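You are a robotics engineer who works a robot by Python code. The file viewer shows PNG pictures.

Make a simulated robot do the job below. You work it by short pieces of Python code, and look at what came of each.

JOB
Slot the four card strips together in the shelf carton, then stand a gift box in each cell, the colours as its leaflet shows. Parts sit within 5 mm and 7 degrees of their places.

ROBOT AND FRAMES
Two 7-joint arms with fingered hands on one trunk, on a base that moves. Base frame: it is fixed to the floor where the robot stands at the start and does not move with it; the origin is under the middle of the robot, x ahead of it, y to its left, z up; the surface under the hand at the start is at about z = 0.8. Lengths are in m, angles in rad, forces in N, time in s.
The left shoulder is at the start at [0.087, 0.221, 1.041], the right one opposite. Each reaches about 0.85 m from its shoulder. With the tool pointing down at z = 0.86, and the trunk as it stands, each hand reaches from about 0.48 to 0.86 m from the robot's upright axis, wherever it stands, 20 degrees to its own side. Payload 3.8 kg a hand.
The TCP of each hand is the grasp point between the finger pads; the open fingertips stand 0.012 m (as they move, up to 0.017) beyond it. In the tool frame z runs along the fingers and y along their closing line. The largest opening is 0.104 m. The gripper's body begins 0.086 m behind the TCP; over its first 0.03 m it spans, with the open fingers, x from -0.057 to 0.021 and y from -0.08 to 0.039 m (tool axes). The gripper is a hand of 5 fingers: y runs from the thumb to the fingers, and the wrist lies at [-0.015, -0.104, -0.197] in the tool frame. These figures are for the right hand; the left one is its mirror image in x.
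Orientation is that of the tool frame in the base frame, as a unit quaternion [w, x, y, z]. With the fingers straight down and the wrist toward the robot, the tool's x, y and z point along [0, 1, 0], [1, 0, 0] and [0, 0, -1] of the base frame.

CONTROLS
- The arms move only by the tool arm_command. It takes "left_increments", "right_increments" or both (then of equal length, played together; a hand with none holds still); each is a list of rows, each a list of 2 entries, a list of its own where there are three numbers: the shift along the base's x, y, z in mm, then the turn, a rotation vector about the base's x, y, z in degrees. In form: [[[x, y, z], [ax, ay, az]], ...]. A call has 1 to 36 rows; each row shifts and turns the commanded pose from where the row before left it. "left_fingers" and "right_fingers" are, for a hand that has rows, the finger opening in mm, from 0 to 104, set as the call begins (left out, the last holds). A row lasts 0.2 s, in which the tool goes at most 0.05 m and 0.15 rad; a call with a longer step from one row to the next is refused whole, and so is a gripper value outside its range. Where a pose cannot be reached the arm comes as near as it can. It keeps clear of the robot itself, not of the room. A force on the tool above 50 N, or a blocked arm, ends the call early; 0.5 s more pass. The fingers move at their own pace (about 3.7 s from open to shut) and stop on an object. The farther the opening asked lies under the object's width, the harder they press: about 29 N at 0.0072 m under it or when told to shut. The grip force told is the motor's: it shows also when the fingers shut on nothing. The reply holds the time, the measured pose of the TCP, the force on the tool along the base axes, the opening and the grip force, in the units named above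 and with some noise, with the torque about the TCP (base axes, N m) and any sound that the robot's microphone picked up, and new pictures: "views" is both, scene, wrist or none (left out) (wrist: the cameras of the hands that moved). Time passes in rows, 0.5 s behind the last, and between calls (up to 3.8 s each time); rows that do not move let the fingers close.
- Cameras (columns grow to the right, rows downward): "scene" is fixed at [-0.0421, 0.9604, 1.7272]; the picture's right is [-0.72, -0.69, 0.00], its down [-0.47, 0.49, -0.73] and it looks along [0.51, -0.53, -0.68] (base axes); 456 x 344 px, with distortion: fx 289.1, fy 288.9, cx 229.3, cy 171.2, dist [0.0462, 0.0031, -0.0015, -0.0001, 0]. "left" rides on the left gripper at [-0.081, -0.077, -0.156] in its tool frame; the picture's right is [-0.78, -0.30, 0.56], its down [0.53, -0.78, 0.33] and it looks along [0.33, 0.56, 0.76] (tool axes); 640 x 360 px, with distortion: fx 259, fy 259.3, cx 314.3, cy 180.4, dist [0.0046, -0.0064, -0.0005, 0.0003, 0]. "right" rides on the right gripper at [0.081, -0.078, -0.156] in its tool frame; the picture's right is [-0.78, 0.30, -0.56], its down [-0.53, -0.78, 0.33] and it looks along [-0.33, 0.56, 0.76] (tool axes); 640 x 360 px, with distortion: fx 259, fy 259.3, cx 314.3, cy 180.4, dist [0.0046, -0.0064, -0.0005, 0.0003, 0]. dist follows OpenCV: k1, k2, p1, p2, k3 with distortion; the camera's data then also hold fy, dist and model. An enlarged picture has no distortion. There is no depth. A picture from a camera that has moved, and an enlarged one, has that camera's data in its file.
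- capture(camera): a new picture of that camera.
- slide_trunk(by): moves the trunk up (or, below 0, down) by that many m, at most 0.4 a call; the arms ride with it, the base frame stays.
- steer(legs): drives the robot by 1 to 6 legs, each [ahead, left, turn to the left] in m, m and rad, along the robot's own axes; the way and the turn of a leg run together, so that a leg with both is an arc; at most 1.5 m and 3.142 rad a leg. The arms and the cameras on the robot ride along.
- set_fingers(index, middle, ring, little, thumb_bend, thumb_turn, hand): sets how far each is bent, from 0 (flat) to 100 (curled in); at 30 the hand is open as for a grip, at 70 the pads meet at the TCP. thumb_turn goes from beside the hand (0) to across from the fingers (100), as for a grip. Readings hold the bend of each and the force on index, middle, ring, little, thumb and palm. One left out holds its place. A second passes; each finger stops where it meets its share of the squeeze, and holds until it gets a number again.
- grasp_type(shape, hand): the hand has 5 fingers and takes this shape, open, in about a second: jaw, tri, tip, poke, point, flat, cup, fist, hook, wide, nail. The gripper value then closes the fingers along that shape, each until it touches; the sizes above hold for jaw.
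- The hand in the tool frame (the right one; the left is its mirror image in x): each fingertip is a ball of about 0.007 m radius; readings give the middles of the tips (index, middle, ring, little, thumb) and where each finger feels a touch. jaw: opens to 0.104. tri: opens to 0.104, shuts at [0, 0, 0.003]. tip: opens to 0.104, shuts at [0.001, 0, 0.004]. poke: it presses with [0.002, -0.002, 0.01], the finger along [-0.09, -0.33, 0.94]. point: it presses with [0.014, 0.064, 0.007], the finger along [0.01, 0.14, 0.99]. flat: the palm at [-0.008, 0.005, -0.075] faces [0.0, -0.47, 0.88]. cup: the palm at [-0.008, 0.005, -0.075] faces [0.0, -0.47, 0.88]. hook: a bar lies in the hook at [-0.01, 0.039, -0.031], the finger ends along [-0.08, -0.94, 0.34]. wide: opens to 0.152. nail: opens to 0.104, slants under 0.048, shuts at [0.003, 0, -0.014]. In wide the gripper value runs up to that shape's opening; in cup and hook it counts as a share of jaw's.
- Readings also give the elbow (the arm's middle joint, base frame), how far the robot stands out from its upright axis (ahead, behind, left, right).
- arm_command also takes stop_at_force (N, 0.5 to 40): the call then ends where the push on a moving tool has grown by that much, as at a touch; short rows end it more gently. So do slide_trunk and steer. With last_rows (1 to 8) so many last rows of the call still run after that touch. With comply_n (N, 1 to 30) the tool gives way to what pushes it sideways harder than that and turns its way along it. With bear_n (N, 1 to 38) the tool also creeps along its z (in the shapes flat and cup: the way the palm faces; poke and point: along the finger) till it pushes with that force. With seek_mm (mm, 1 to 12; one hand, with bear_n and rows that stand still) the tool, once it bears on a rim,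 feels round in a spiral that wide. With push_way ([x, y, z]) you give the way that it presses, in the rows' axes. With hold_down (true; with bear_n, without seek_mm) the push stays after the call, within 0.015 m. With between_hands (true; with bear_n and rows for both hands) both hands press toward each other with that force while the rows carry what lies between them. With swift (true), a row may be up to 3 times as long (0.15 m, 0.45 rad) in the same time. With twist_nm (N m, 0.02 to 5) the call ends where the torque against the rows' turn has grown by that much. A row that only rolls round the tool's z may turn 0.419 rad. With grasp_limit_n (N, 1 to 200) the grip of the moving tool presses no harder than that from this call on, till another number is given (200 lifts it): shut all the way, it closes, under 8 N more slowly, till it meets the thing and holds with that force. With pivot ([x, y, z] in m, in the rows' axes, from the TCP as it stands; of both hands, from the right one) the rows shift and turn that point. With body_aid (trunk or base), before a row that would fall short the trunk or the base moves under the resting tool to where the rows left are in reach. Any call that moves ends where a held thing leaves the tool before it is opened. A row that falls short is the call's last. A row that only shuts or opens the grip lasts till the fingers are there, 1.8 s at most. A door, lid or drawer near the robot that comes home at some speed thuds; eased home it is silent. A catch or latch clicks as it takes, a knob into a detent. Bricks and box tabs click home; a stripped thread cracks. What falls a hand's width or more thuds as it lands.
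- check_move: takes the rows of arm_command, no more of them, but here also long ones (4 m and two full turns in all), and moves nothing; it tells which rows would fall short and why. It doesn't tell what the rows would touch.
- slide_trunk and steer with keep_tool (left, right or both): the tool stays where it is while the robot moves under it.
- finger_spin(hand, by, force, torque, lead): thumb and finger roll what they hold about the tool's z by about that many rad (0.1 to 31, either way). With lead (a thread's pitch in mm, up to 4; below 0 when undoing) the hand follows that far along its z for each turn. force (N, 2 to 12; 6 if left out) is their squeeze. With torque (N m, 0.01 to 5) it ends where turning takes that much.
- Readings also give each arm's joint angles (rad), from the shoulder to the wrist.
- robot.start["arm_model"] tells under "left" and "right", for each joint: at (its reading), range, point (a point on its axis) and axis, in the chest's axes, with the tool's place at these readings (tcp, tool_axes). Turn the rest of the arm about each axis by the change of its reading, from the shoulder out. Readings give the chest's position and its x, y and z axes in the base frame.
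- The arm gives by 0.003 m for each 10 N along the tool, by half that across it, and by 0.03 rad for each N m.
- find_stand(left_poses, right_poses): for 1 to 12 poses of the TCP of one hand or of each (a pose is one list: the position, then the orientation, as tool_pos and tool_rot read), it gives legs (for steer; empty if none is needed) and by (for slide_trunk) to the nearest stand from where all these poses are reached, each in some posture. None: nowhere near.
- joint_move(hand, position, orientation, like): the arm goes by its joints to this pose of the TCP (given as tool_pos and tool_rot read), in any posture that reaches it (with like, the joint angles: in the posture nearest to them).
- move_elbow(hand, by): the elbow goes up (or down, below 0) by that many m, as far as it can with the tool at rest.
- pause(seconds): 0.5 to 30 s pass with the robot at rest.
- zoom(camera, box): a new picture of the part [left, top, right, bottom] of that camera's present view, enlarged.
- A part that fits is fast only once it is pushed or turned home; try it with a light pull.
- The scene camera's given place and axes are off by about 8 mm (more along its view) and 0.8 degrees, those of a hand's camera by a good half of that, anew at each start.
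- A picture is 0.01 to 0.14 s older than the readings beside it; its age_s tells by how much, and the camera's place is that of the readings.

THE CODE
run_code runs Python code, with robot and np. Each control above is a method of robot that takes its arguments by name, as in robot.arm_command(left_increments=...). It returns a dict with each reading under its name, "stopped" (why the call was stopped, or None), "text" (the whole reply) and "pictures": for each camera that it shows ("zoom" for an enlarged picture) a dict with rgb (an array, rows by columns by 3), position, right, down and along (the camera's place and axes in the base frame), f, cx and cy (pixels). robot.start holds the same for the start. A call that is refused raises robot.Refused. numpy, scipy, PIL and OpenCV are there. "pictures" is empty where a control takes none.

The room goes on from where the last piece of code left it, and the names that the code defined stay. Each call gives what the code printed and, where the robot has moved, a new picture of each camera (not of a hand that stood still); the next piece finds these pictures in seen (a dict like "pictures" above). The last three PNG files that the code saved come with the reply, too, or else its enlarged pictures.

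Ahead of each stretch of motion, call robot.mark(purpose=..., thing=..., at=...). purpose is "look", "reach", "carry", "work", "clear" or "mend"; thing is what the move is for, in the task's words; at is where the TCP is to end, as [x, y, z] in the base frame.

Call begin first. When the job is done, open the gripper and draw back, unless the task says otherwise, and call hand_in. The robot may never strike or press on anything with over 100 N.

Request:
begin()

```text
The code runs in /workdir/runs/start0.
time_s: 0.0
left_tool_pos: [0.3955, 0.2644, 1.0974]
left_tool_rot: [0.0, 0.707, 0.707, 0.0]
left_ft_force: [-0.1, -0.2, -0.4]
left_moment: [0.0, 0.03, 0.01]
left_width: 0.1034
left_grasp_force: 0.0
left_shape: jaw
left_bend: [30.0, 30.0, 30.0, 30.0, 30.0, 97.0]
left_finger forces: [0.0, 0.1, 0.0, 0.1, 0.0, 0.0]
left_fingertips: [[-0.0067, 0.0583, 0.0031], [0.0105, 0.0598, 0.0043], [0.0282, 0.0601, -0.0001], [0.0429, 0.0578, -0.0189], [0.0001, -0.0595, 0.0014]]
left_joint angles: [1.751, 1.204, -0.496, 2.218, 1.593, -2.011, 0.883]
left_elbow: [0.2054, 0.4905, 1.0552]
right_tool_pos: [0.485, -0.1098, 1.1444]
right_tool_rot: [-0.001, 0.707, 0.707, 0.0]
right_ft_force: [-0.4, 0.0, 0.0]
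right_moment: [0.01, 0.01, 0.0]
right_width: 0.1035
right_grasp_force: 0.0
right_shape: jaw
right_bend: [30.0, 30.0, 30.0, 30.0, 30.0, 97.0]
right_finger forces: [0.1, 0.1, 0.0, 0.0, 0.0, 0.0]
right_fingertips: [[0.006, 0.0579, 0.0026], [-0.0111, 0.058, 0.0046], [-0.0279, 0.0594, 0.0001], [-0.0432, 0.0569, -0.0188], [0.0, -0.0591, 0.0018]]
right_joint angles: [2.142, 0.621, -0.967, 1.808, 1.368, -2.011, 1.056]
right_elbow: [0.3205, -0.3701, 1.1314]
trunk travel left (down, up): [-0.133, 0.324]
robot x, y, heading: [-0.0022, -0.0006, -0.003]
stands out: [0.561, 0.316, 0.566, 0.448]
chest position: [0.0487, 0.0004, 1.052]
chest axes: [[0.9628, 0.0, -0.2703], [0.0, 1.0, -0.0001], [0.2703, 0.0001, 0.9628]]
at 0 s; pictures: scene, right, left
```

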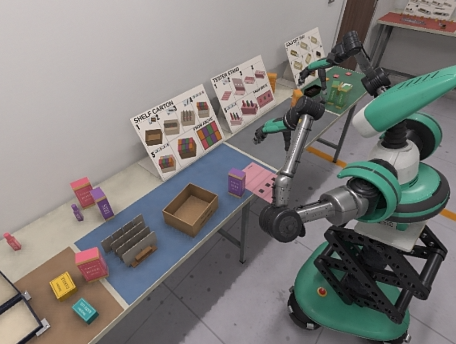

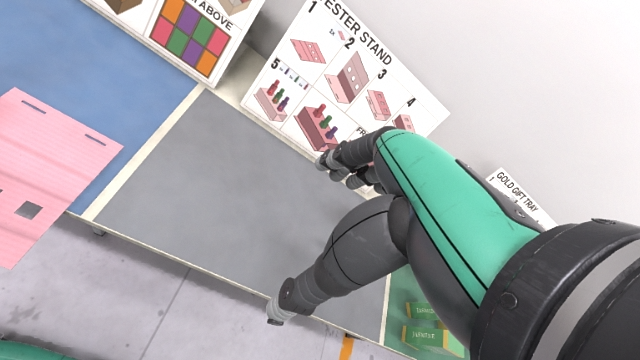

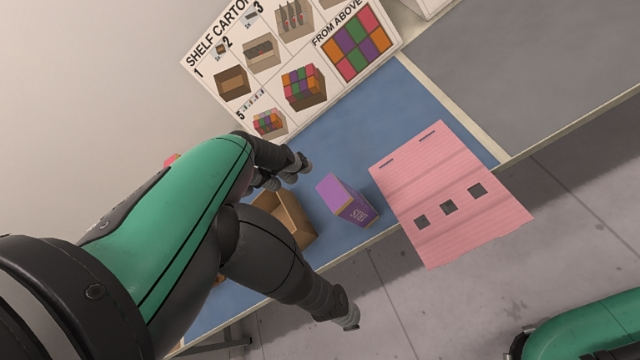

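```python
from PIL import Image
import cv2
def save(p,name,scale=1):
    im=Image.fromarray(p['rgb'])
    if scale!=1: im=im.resize((int(im.width*scale),int(im.height*scale)),Image.LANCZOS)
    im.save(name)
print(robot.start.keys())
for k,v in robot.start['pictures'].items():
    print(k,{a:(b if a!='rgb' else b.shape) for a,b in v.items()})
print(robot.start['arm_model'])
r=robot.zoom(camera='scene',box=[125,80,235,190]); print(r['text']); z1=r['pictures']['zoom']; print({a:(b if a!='rgb' else b.shape) for a,b in z1.items()})
r=robot.zoom(camera='scene',box=[90,160,260,290]); z2=r['pictures']['zoom']
r=robot.zoom(camera='scene',box=[0,160,130,344]); z3=r['pictures']['zoom']
```

```text
dict_keys(['stopped', 'text', 'time_s', 'left_tool_pos', 'left_tool_rot', 'left_ft_force', 'left_moment', 'left_width', 'left_grasp_force', 'left_shape', 'left_bend', 'left_finger forces', 'left_fingertips', 'left_joint angles', 'left_elbow', 'right_tool_pos', 'right_tool_rot', 'right_ft_force', 'right_moment', 'right_width', 'right_grasp_force', 'right_shape', 'right_bend', 'right_finger forces', 'right_fingertips', 'right_joint angles', 'right_elbow', 'trunk travel left (down, up)', 'robot x, y, heading', 'stands out', 'chest position', 'chest axes', 'pictures', 'arm_model'])
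scene {'position': array([-0.0421,  0.9604,  1.7272]), 'right': array([-0.7233, -0.6905,  0.    ]), 'down': array([-0.4704,  0.4927, -0.7321]), 'along': array([ 0.5055, -0.5295, -0.6812]), 'f': 289.1, 'cx': 229.3, 'cy': 171.2, 'fy': 288.9, 'dist': array([ 0.0462,  0.0031, -0.0015, -0.0001,  0.    ]), 'model': 'radial', 'age_s': 0.039, 'rgb': (344, 456, 3)}
right {'position': array([ 0.4057, -0.0289,  1.3002]), 'right': array([ 0.2963, -0.7759,  0.5569]), 'down': array([-0.7775, -0.5347, -0.3312]), 'along': array([ 0.5547, -0.3348, -0.7617]), 'f': 259.0, 'cx': 314.3, 'cy': 180.4, 'fy': 259.3, 'dist': array([ 0.0046, -0.0064, -0.0005,  0.0003,  0.    ]), 'model': 'radial', 'age_s': 0.025, 'rgb': (360, 640, 3)}
left {'position': array([0.3192, 0.1831, 1.2524]), 'right': array([-0.2967, -0.7762, -0.5563]), 'down': array([-0.7766,  0.5352, -0.3324]), 'along': array([ 0.5558,  0.3334, -0.7615]), 'f': 259.0, 'cx': 314.3, 'cy': 180.4, 'fy': 259.3, 'dist': array([ 0.0046, -0.0064, -0.0005,  0.0003,  0.    ]), 'model': 'radial', 'age_s': 0.034, 'rgb': (360, 640, 3)}
{'left': {'at': [1.75126, 1.2048, -0.49655, 2.21901, 1.59261, -2.0101, 0.88366], 'range': [[-1.15192, 2.96706], [-0.40143, 2.56563], [-2.56563, 2.56563], [0.03491, 2.51327], [-2.86234, 2.86234], [-2.00713, 2.00713], [-3.00197, 3.00197]], 'point': [[0.0396, 0.152, 0.0002], [0.0396, 0.221, 0.0002], [0.0705, 0.3028, 0.0058], [0.1507, 0.4887, 0.047], [0.1651, 0.4342, 0.1403], [0.1673, 0.2782, 0.2997], [0.2111, 0.2782, 0.2663]], 'axis': [[0.0, -1.0, -0.0001], [-0.1799, -0.0001, 0.9837], [-0.3521, -0.9337, -0.0644], [0.8933, -0.3147, -0.3209], [-0.0102, 0.6997, -0.7144], [-0.4688, -0.6344, -0.6147], [-0.7951, -0.0001, 0.6065]], 'slides': [False, False, False, False, False, False, False], 'tcp': [0.3212, 0.2632, 0.1379], 'tool_axes':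 [[-0.0001, 1.0, 0.0], [0.9629, 0.0001, 0.27], [0.27, 0.0, -0.9629]]}, 'right': {'at': [2.14134, 0.62186, -0.96709, 1.80868, 1.36799, -2.0101, 1.0554], 'range': [[-1.15192, 2.96706], [-0.40143, 2.56563], [-2.56563, 2.56563], [0.03491, 2.51327], [-2.86234, 2.86234], [-2.00713, 2.00713], [-3.00197, 3.00197]], 'point': [[0.0396, -0.1521, 0.0002], [0.0396, -0.2212, 0.0002], [0.0995, -0.2722, 0.0386], [0.2422, -0.3715, 0.1502], [0.2555, -0.3009, 0.2323], [0.2405, -0.1253, 0.3689], [0.2842, -0.1253, 0.3355]], 'axis': [[0.0, -1.0, -0.0001], [0.5403, 0.0001, -0.8415], [0.6839, -0.5826, 0.4391], [-0.7231, -0.4615, 0.5139], [-0.0672, 0.7875, 0.6126], [0.5277, -0.493, 0.6917], [0.7949, -0.0003, -0.6067]], 'slides': [False, False, False, False, False, False, False], 'tcp': [0.3943, -0.1103, 0.2071], 'tool_axes': [[0.0003, 1.0, 0.0], [0.9629, -0.0003, 0.2697], [0.2697, -0.0001, -0.9629]]}}
3.17 times; it has an f, cx and cy of its own
{'position': array([-0.0421,  0.9604,  1.7272]), 'right': array([-0.7233, -0.6905,  0.    ]), 'down': array([-0.4704,  0.4927, -0.7321]), 'along': array([ 0.5055, -0.5295, -0.6812]), 'f': 915.4, 'cx': 382.9, 'cy': 287.2, 'age_s': 0.039, 'rgb': (347, 456, 3)}
at 0 s; pictures: 002_zoom.png, 003_zoom.png, 004_zoom.png
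```

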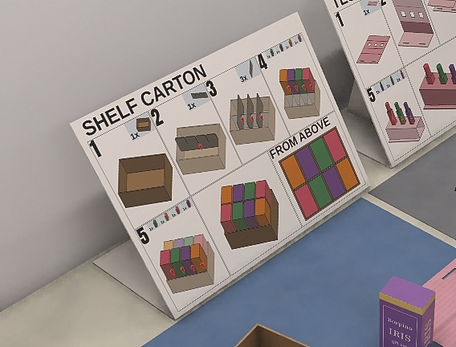

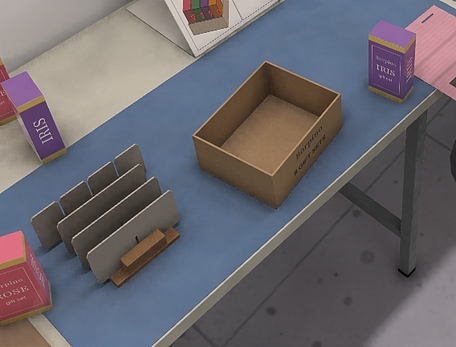

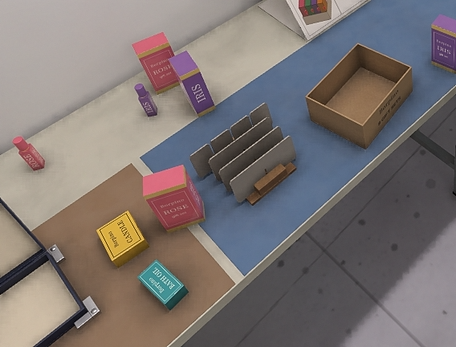

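```python
def Z(cam,box,name=None,scale=2):
    r=robot.zoom(camera=cam,box=box); p=r['pictures']['zoom']
    if name: save(p,name,scale)
    return p
za=Z('scene',[140,80,216,137],'a.png')
zb=Z('scene',[150,120,226,177],'b.png')
zc=Z('scene',[250,40,380,138],'c.png')
```

```text
at 0 s; pictures: a.png, b.png, c.png
```

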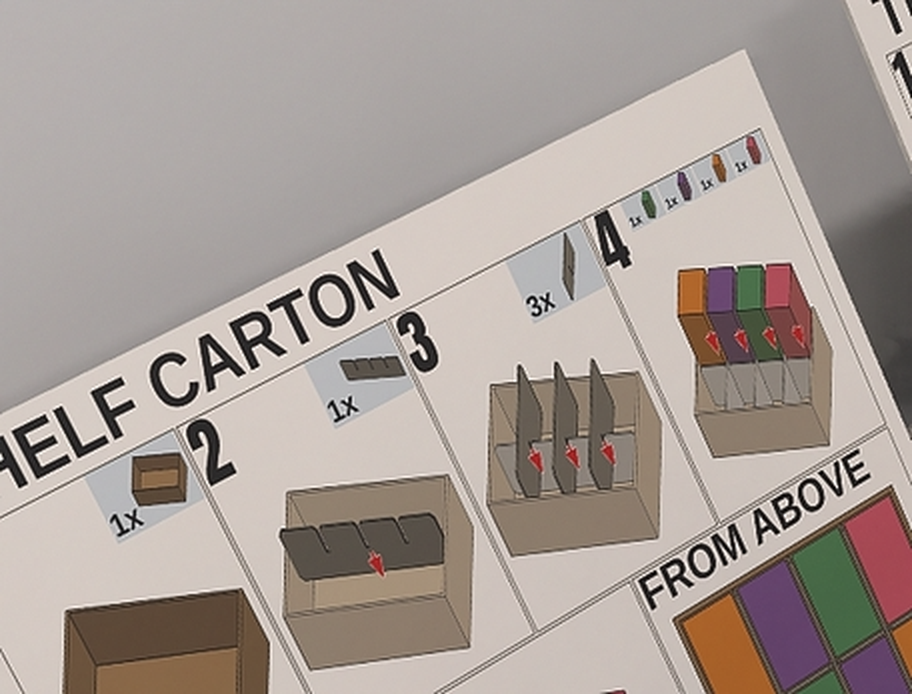

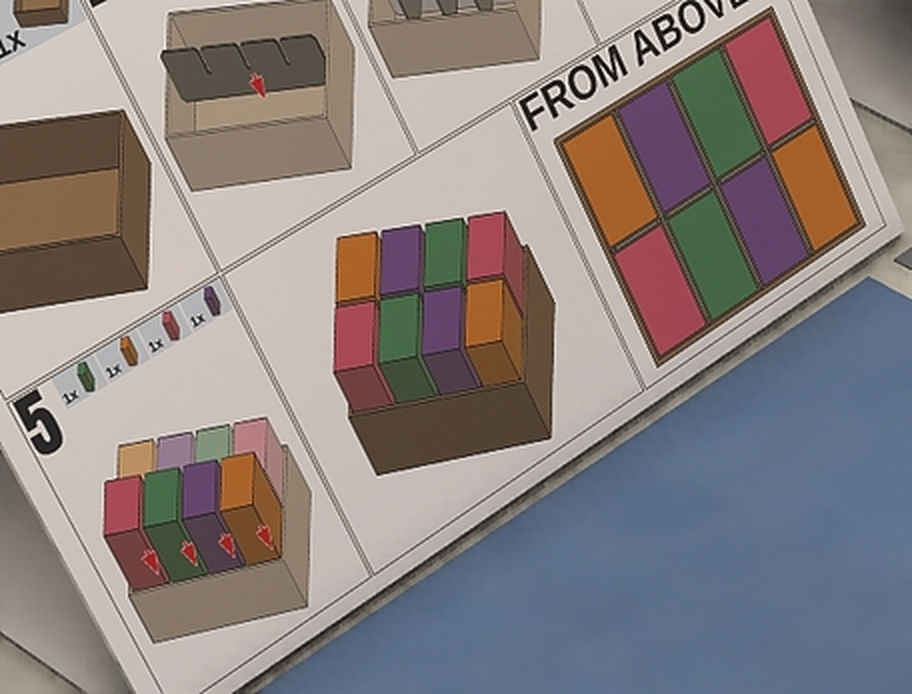

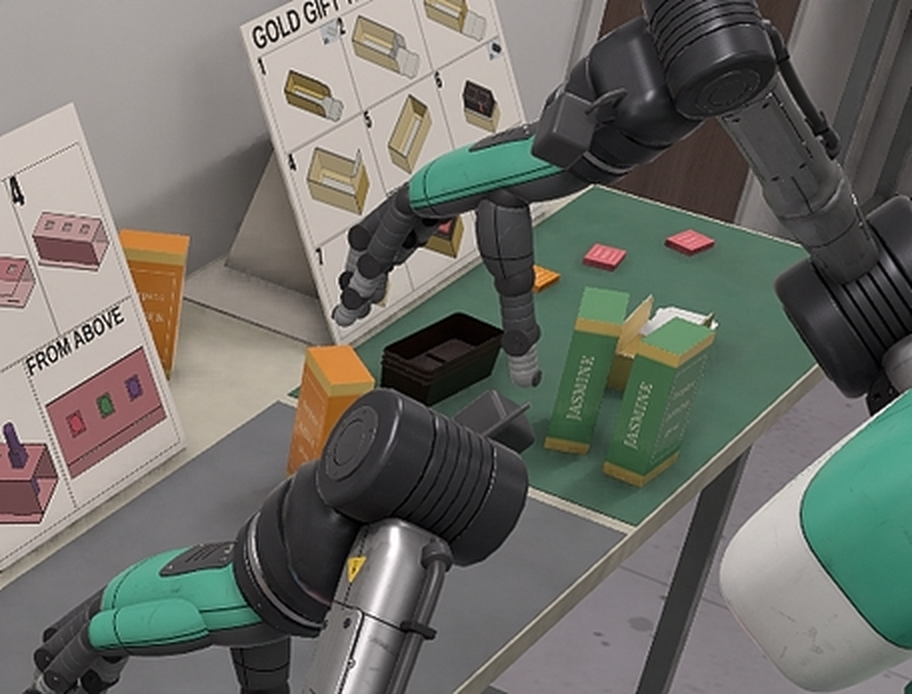

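```python
zd=Z('left',[180,0,420,135],'a.png')
ze=Z('right',[380,250,575,360],'b.png')
zf=Z('right',[90,0,270,101],'c.png')
```

```text
at 0 s; pictures: a.png, b.png, c.png
```

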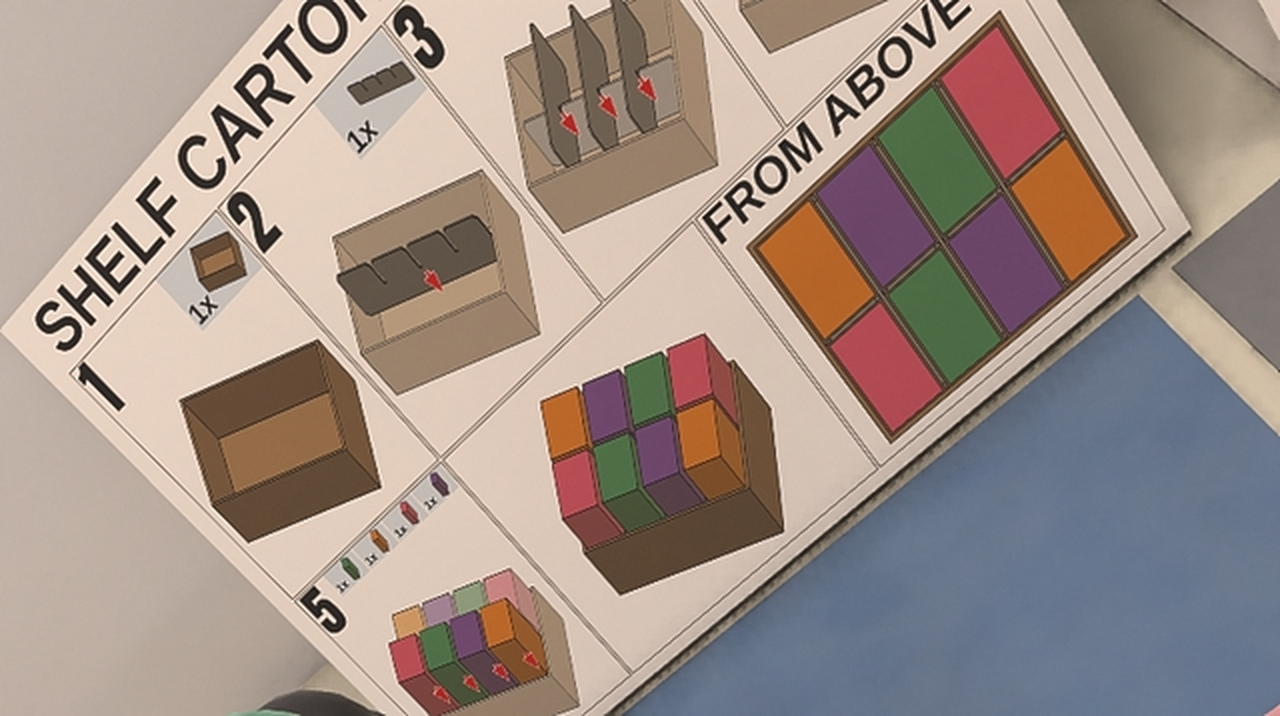

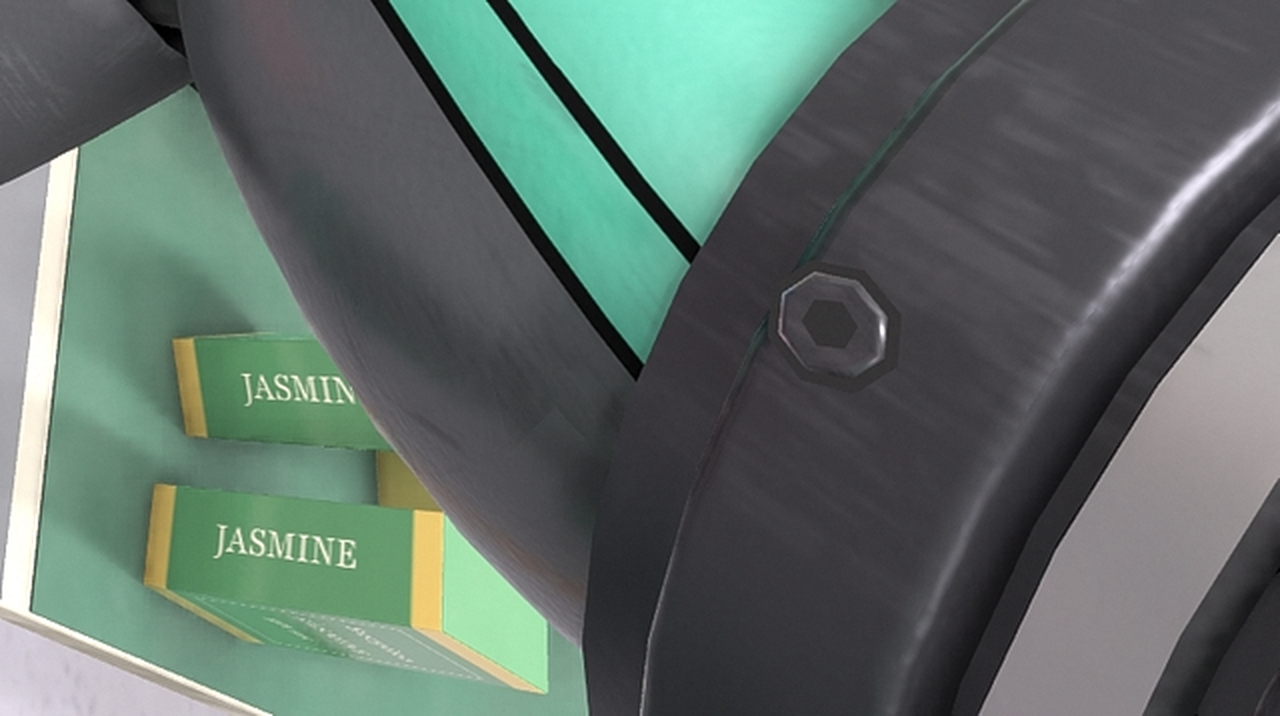

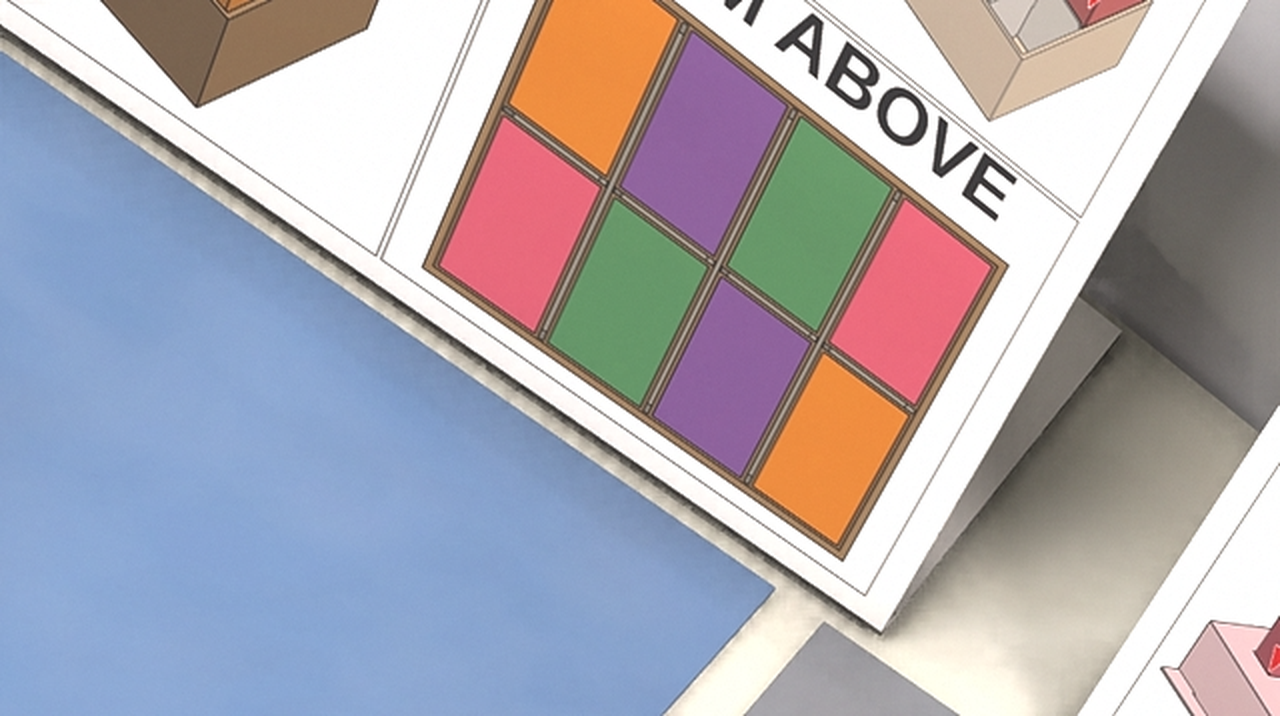

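```python
zcart=Z('scene',[152,180,228,237],'a.png')
zrack=Z('scene',[92,210,170,269],'b.png')
zl=Z('left',[220,160,400,261],'c.png')
```

```text
at 0 s; pictures: a.png, b.png, c.png
```

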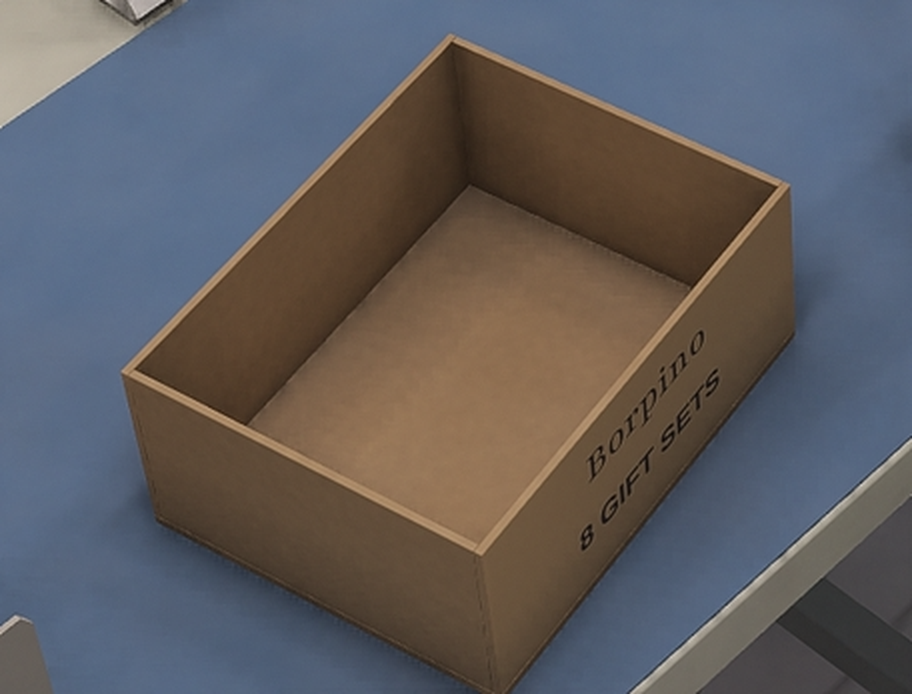

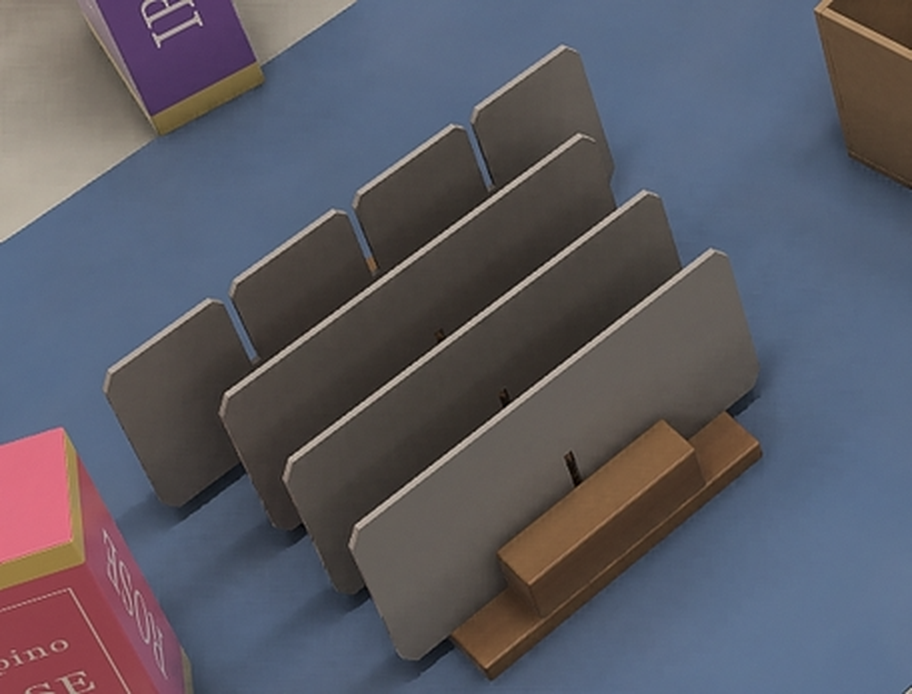

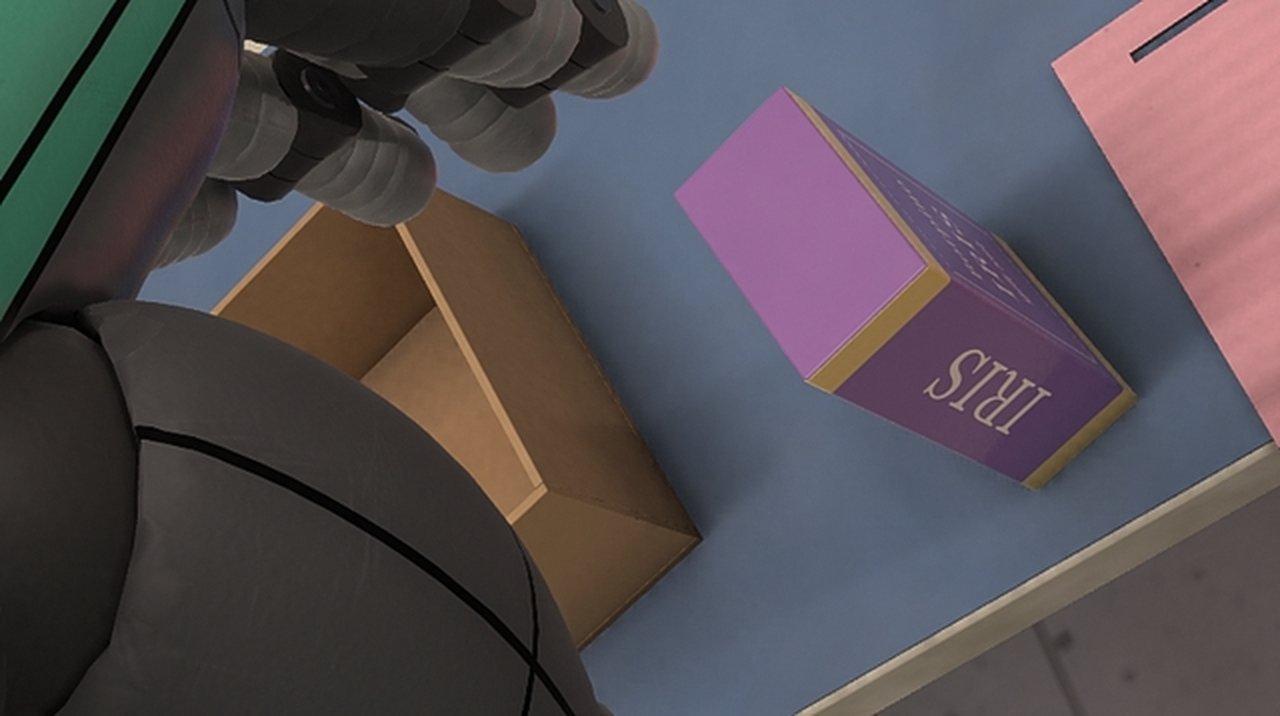

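```python
from scipy.spatial.transform import Rotation as Rot
from scipy.optimize import least_squares
np.set_printoptions(precision=4,suppress=True,linewidth=160)
def ray(p,u,v,s=2):
    u=(u+0.5)/s-0.5; v=(v+0.5)/s-0.5
    if 'dist' in p:
        K=np.array([[p['f'],0,p['cx']],[0,p.get('fy',p['f']),p['cy']],[0,0,1]])
        x,y=cv2.undistortPoints(np.array([[[u,v]]],float),K,np.array(p['dist']))[0,0]
    else:
        x=(u-p['cx'])/p['f']; y=(v-p['cy'])/p.get('fy',p['f'])
    d=x*p['right']+y*p['down']+p['along']
    return np.array(p['position']),d/np.linalg.norm(d)
def onz(p,u,v,z,s=2):
    o,d=ray(p,u,v,s); return o+d*(z-o[2])/d[2]
def tri(*rays):
    A=np.zeros((3,3));b=np.zeros(3)
    for o,d in rays:
        M=np.eye(3)-np.outer(d,d);A+=M;b+=M@o
    X=np.linalg.solve(A,b)
    return X,[round(float(np.linalg.norm(np.cross(X-o,d))),4) for o,d in rays]
def proj(p,X,s=2):
    X=np.atleast_2d(X)-p['position']
    x=X@p['right']/(X@p['along']); y=X@p['down']/(X@p['along'])
    if 'dist' in p:
        k1,k2,p1,p2,k3=p['dist']; r2=x*x+y*y; f=1+k1*r2+k2*r2**2
        x,y=x*f+2*p1*x*y+p2*(r2+2*x*x), y*f+p1*(r2+2*y*y)+2*p2*x*y
    u=x*p['f']+p['cx']; v=y*p.get('fy',p['f'])+p['cy']
    return np.c_[(u+0.5)*s-0.5,(v+0.5)*s-0.5]
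print(tri(ray(zcart,790,186),ray(zl,547,488)))
print(tri(ray(zcart,795,336),ray(zl,702,539)))
for z in (0.80,):
    print([onz(zcart,*q,z) for q in [(156,521),(795,336),(503,697)]])
    print([onz(zl,*q,z) for q in [(702,539),(517,227),(1137,398),(1035,490)]])
for z in (0.87,0.88):
    P=np.array([onz(zcart,*q,z) for q in [(122,373),(451,35),(790,186),(481,556)]]); print(P,np.linalg.norm(P-np.roll(P,1,0),axis=1))
zi=Z('scene',[205,155,281,212],'a.png')
zj=Z('scene',[58,170,134,227],'b.png')
zk=Z('scene',[45,240,121,297],'c.png')
```

```text
(array([0.5332, 0.4235, 0.8639]), [0.0009, 0.0009])
(array([0.5329, 0.424 , 0.7868]), [0.0011, 0.0011])
[array([0.6219, 0.6314, 0.8   ]), array([0.5261, 0.4314, 0.8   ]), array([0.4882, 0.5978, 0.8   ])]
[array([0.5257, 0.4168, 0.8   ]), array([0.6576, 0.4449, 0.8   ]), array([0.4975, 0.2836, 0.8   ]), array([0.4894, 0.3189, 0.8   ])]
[[0.626  0.6285 0.87  ]
 [0.6655 0.4587 0.87  ]
 [0.5302 0.4271 0.87  ]
 [0.4907 0.5967 0.87  ]] [0.139  0.1744 0.139  0.1741]
[[0.6182 0.6324 0.88  ]
 [0.6573 0.4645 0.88  ]
 [0.5235 0.4333 0.88  ]
 [0.4845 0.601  0.88  ]] [0.1374 0.1724 0.1374 0.1721]
at 0 s; pictures: a.png, b.png, c.png
```

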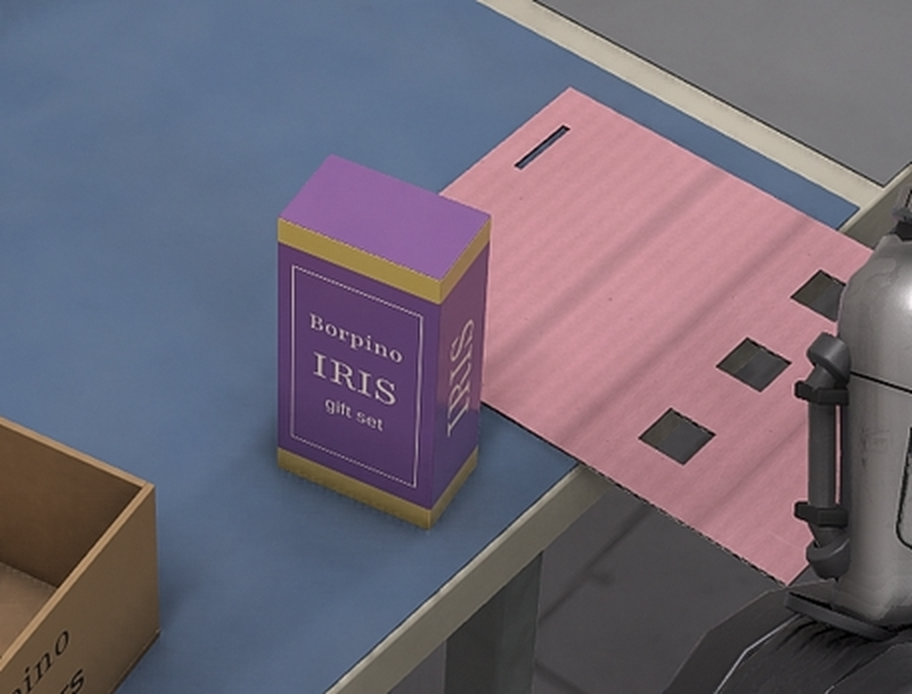

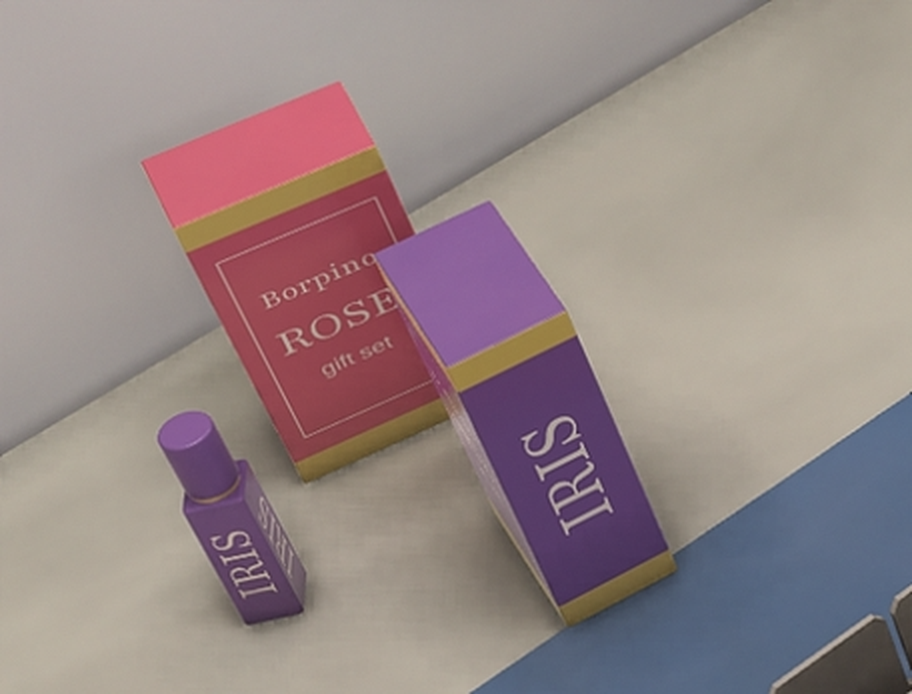

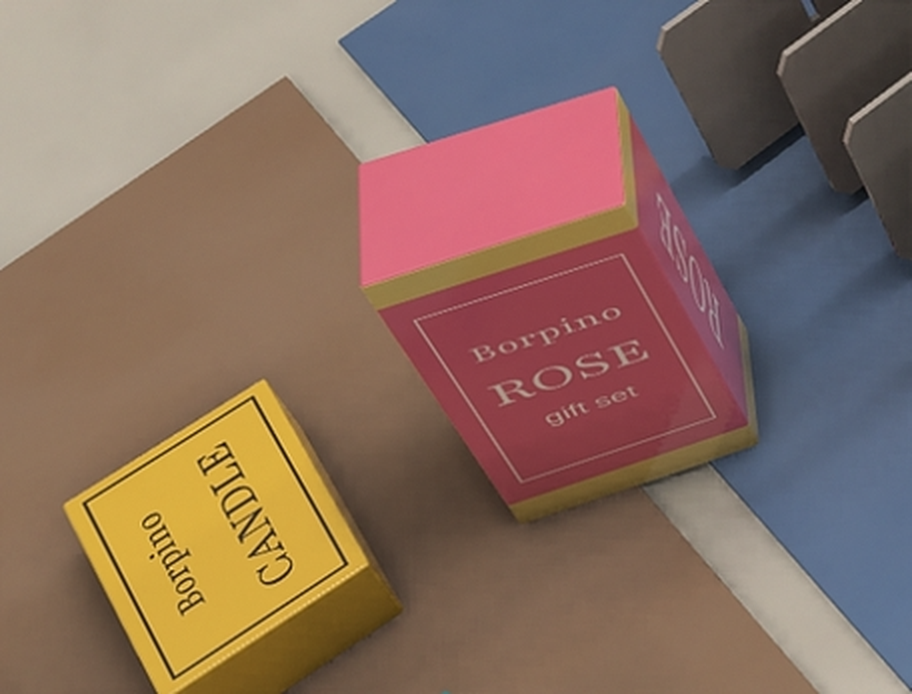

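```python
pairs=[((278,217),(674,194)),((333,154),(784,87)),((491,214),(929,262)),((441,282),(805,380)),((431,529),(1035,490)),((477,467),(1137,398)),((570,87),None)]
T=[]
for a,b in pairs:
    if b:
        X,e=tri(ray(zi,*a),ray(zl,*b)); T.append(X); print(X,e)
T=np.array(T); print(np.linalg.norm(T[:4]-np.roll(T[:4],1,0),axis=1))
def boxtop(p,pts,z,s=2):
    P=np.array([onz(p,*q,z,s) for q in pts]); e=np.roll(P,-1,0)-P
    L=np.linalg.norm(e,axis=1); ang=np.degrees(np.arctan2(e[:,1],e[:,0]))
    print('c',P.mean(0),'L',L,'ang',ang); return P
zt=T[:4,2].mean()
boxtop(zi,[p[0] for p in pairs[:4]],zt)
boxtop(zj,[(141,161),(339,82),(374,146),(176,229)],zt)
boxtop(zj,[(376,253),(492,201),(567,310),(447,367)],zt)
boxtop(zk,[(359,165),(615,87),(625,204),(362,288)],zt)
zm=Z('scene',[300,65,376,122],'a.png')
zn=Z('scene',[245,60,321,117],'b.png')
zo=Z('scene',[230,130,456,344],'c.png')
```

```text
[0.558  0.3369 0.9115] [0.0021, 0.0021]
[0.5661 0.3005 0.9113] [0.0023, 0.0023]
[0.5054 0.2859 0.9124] [0.0023, 0.0023]
[0.496  0.3226 0.9127] [0.0017, 0.0017]
[0.4955 0.3227 0.7891] [0.0019, 0.0019]
[0.5048 0.287  0.7868] [0.002, 0.002]
[0.0636 0.0373 0.0625 0.0378]
c [0.5339 0.3107 0.912 ] L [0.0374 0.0621 0.038  0.0635] ang [ -77.0803 -165.9343  105.0765   13.5042]
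c [0.9415 0.7802 0.912 ] L [0.0628 0.0372 0.0622 0.0382] ang [-100.497   170.0977   80.4088   -8.913 ]
c [0.8394 0.7607 0.912 ] L [0.037  0.0608 0.0376 0.0612] ang [-98.3281 173.0721  82.2739  -7.4894]
c [0.6199 0.9128 0.912 ] L [0.0633 0.0374 0.0633 0.0378] ang [-114.7297  155.7471   65.6947  -24.2432]
at 0 s; pictures: a.png, b.png, c.png
```

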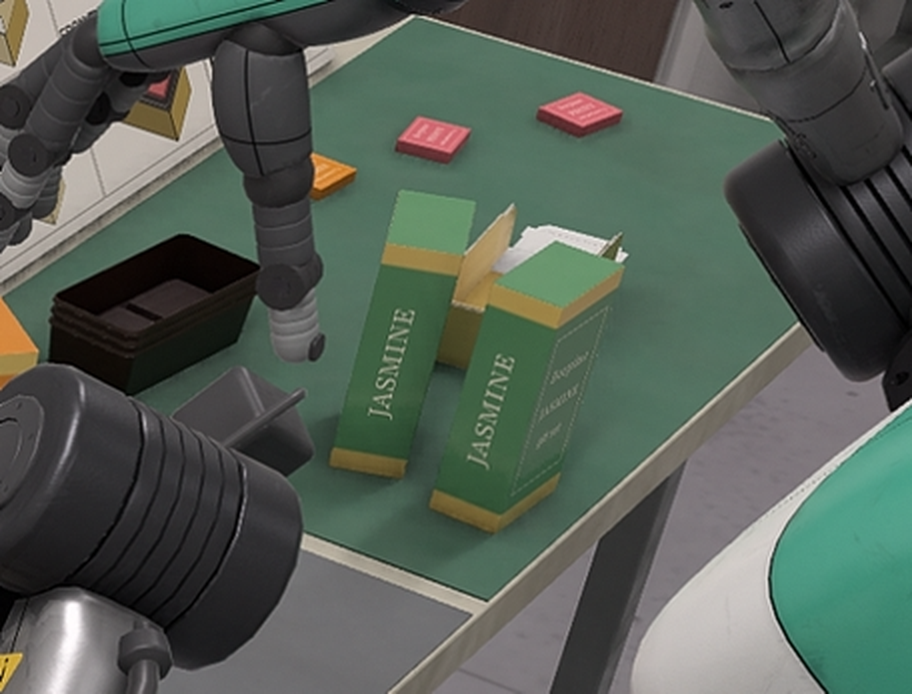

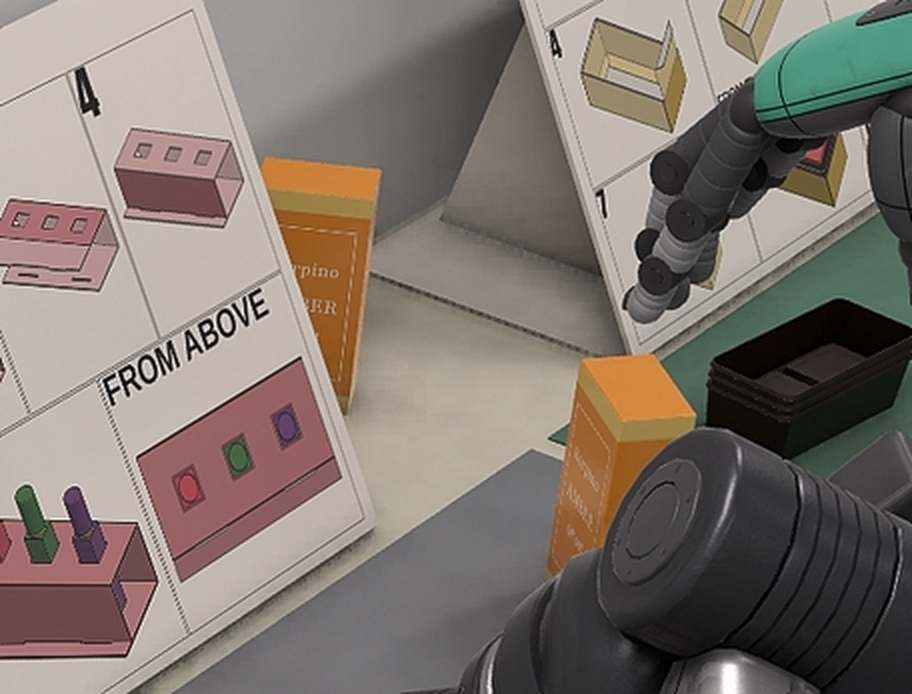

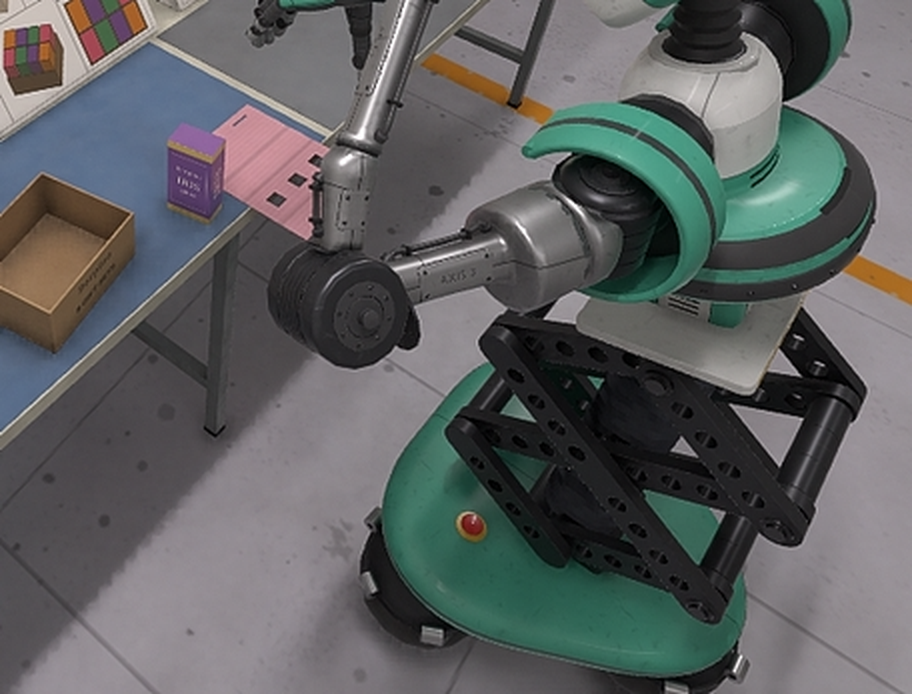

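```python
print('green');boxtop(zm,[(399,190),(475,201),(463,256),(384,243)],zt)
boxtop(zm,[(556,241),(624,266),(561,309),(491,284)],zt)
print('orange');boxtop(zn,[(264,157),(380,169),(376,201),(258,189)],zt)
boxtop(zn,[(582,358),(654,354),(696,415),(621,421)],zt)
print('green tri')
print(tri(ray(zm,430,508),ray(ze,153,485)),tri(ray(zm,496,533),ray(ze,143,583)),tri(ray(zm,561,309),ray(ze,442,629)),tri(ray(zm,330,466),ray(ze,172,339)),sep='\n')
z0=0.788
print('edge',onz(zi,330,692,z0),onz(zi,580,465,z0),onz(zm,390,692,z0),onz(zm,800,322,z0),onz(zcart,633,692,z0))
print('pink sheet',onz(zi,570,87,z0),onz(zi,785,585,z0))
print('wall',onz(zj,0,455,z0),onz(zj,770,0,z0))
print('leaflet1',onz(z1,176,319,z0,1),onz(z1,370,189,z0,1))
print('leaflet2',onz(zn,375,530,z0),'leaflet3',onz(zn,630,358,z0))
for z in (0.86,0.865,0.87):
    print(z)
    for a,b in [((108,371),(565,45)),((225,395),(581,134)),((289,458),(646,190)),((355,524),(713,249))]:
        A,B=onz(zrack,*a,z),onz(zrack,*b,z); e=B-A; print(A,B,(A+B)/2,np.linalg.norm(e),np.degrees(np.arctan2(e[1],e[0])))
print(onz(zrack,492,680,z0),onz(zrack,763,457,z0))
```

```text
green
c [ 0.6369 -0.6839  0.912 ] L [0.0374 0.0636 0.0381 0.0622] ang [-155.4949  113.0923   22.4039  -67.5661]
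c [ 0.5637 -0.6765  0.912 ] L [0.0369 0.0623 0.0369 0.0637] ang [177.8332  88.8091  -0.0183 -91.1879]
orange
c [ 0.9937 -0.5159  0.912 ] L [0.0625 0.0393 0.0625 0.0397] ang [-150.0486  123.8266   30.3869  -56.3109]
c [ 0.7411 -0.4395  0.912 ] L [0.0363 0.0622 0.0374 0.0638] ang [-129.7893  142.2287   52.7183  -38.7476]
green tri
(array([ 0.5452, -0.5696,  0.8381]), [0.0078, 0.0078])
(array([ 0.5122, -0.5708,  0.8375]), [0.0065, 0.0065])
(array([ 0.5059, -0.5436,  0.9674]), [0.0042, 0.0042])
(array([ 0.6003, -0.5752,  0.8357]), [0.0092, 0.0092])
edge [0.4733 0.4015 0.788 ] [0.4796 0.2608 0.788 ] [ 0.512  -0.4794  0.788 ] [ 0.5326 -0.9665  0.788 ] [0.4666 0.5633 0.788 ]
pink sheet [0.619  0.1022 0.788 ] [0.3897 0.2548 0.788 ]
wall [1.0151 0.8819 0.788 ] [1.0277 0.5753 0.788 ]
leaflet1 [0.8253 0.4868 0.788 ] [0.8402 0.068  0.788 ]
leaflet2 [ 0.8717 -0.4252  0.788 ] leaflet3 [ 0.8824 -0.6776  0.788 ]
0.86
[0.6743 0.8521 0.86  ] [0.6808 0.6888 0.86  ] [0.6775 0.7704 0.86  ] 0.16341031355933106 -87.73982109047361
[0.6418 0.8324 0.86  ] [0.6468 0.7056 0.86  ] [0.6443 0.769  0.86  ] 0.12694793579178654 -87.72900301909621
[0.6092 0.8306 0.86  ] [0.6139 0.7039 0.86  ] [0.6116 0.7673 0.86  ] 0.12672363574996104 -87.86498528828133
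[0.5764 0.8289 0.86  ] [0.5806 0.7026 0.86  ] [0.5785 0.7657 0.86  ] 0.126397807616852 -88.05952769956806
0.865
[0.6702 0.8527 0.865 ] [0.6766 0.6904 0.865 ] [0.6734 0.7715 0.865 ] 0.1624681415484954 -87.73982109047361
[0.6378 0.8331 0.865 ] [0.6428 0.707  0.865 ] [0.6403 0.7701 0.865 ] 0.12621599428007194 -87.72900301909614
[0.6055 0.8313 0.865 ] [0.6102 0.7054 0.865 ] [0.6078 0.7684 0.865 ] 0.12599298748110743 -87.86498528828143
[0.5728 0.8297 0.865 ] [0.5771 0.7041 0.865 ] [0.5749 0.7669 0.865 ] 0.12566903796961432 -88.05952769956806
0.87
[0.6661 0.8533 0.87  ] [0.6724 0.6919 0.87  ] [0.6692 0.7726 0.87  ] 0.16152596953765982 -87.73982109047367
[0.6339 0.8339 0.87  ] [0.6389 0.7085 0.87  ] [0.6364 0.7712 0.87  ] 0.1254840527683572 -87.72900301909621
[0.6017 0.8321 0.87  ] [0.6064 0.7069 0.87  ] [0.604  0.7695 0.87  ] 0.12526233921225385 -87.86498528828136
[0.5692 0.8304 0.87  ] [0.5735 0.7056 0.87  ] [0.5713 0.768  0.87  ] 0.12494026832237713 -88.05952769956808
[0.5521 0.8179 0.788 ] [0.5559 0.7168 0.788 ]
at 0 s; pictures: none, as the robot has not moved
```

```python
import time, pickle
SZ={'scene':(456,344),'left':(640,360),'right':(640,360)}
def mosaic(cam,box=None,k=3):
    W,H=SZ[cam]
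    if box is None: box=[0,0,W,H]
    l,t,r_,b=[int(round(x)) for x in box]; l=max(l,0);t=max(t,0);r_=min(r_,W);b=min(b,H)
    w,h=int(W/k),int(H/k)
    nx=max(1,int(np.ceil((r_-l-6)/(w-6)))); ny=max(1,int(np.ceil((b-t-6)/(h-6))))
    xs=np.linspace(l,r_-w,nx) if nx>1 else [np.clip((l+r_-w)/2,0,W-w)]
    ys=np.linspace(t,b-h,ny) if ny>1 else [np.clip((t+b-h)/2,0,H-h)]
    tiles=[robot.zoom(camera=cam,box=[int(x),int(y),int(x)+w,int(y)+h])['pictures']['zoom'] for y in ys for x in xs]
    F=(289.1 if cam=='scene' else 259.0)*k
    x0=min(-p['cx']/p['f'] for p in tiles);x1=max((p['rgb'].shape[1]-1-p['cx'])/p['f'] for p in tiles)
    y0=min(-p['cy']/p['f'] for p in tiles);y1=max((p['rgb'].shape[0]-1-p['cy'])/p['f'] for p in tiles)
    cx,cy=-x0*F,-y0*F; Wm,Hm=int((x1-x0)*F)+1,int((y1-y0)*F)+1
    acc=np.zeros((Hm,Wm,3),np.float32); wt=np.zeros((Hm,Wm),np.float32)
    for p in tiles:
        s=F/p['f']; M=np.array([[s,0,cx-s*p['cx']],[0,s,cy-s*p['cy']]])
        hh,ww=p['rgb'].shape[:2]
        m=np.minimum.outer(np.minimum(np.arange(hh),np.arange(hh)[::-1]),np.minimum(np.arange(ww),np.arange(ww)[::-1])).astype(np.float32).clip(0,20)+0.01
        a=cv2.warpAffine(p['rgb'].astype(np.float32),M,(Wm,Hm),flags=cv2.INTER_CUBIC,borderMode=cv2.BORDER_REPLICATE); mm=cv2.warpAffine(m,M,(Wm,Hm))
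        acc+=a*mm[...,None]; wt+=mm
    rgb=(acc/np.maximum(wt,1e-6)[...,None]).clip(0,255).astype(np.uint8)
    R=np.mean([np.c_[p['right'],p['down'],p['along']] for p in tiles],0); U,_,Vt=np.linalg.svd(R); R=U@Vt
    return dict(rgb=rgb,f=F,cx=cx,cy=cy,position=np.mean([p['position'] for p in tiles],0),right=R[:,0],down=R[:,1],along=R[:,2],cam=cam,n=len(tiles),sd=np.std([p['position'] for p in tiles],0))
t=time.time()
r=robot.capture(camera='left'); print(r.keys(), r['text'], time.time()-t)
t=time.time(); L0=mosaic('left',k=3); print(L0['n'],L0['sd'],L0['rgb'].shape,time.time()-t)
R0=mosaic('right',k=3)
S0=mosaic('scene',[0,20,385,344],k=6); print(S0['n'],S0['rgb'].shape,time.time()-t)
save(S0,'a.png',0.6)
```

```text
dict_keys(['stopped', 'text', 'taken', 'pictures']) taken 0.880295991897583
16 [0. 0. 0.] (1098, 1961, 3) 9.049591064453125
42 (1929, 2267, 3) 43.62594270706177
at 0 s; pictures: a.png
```

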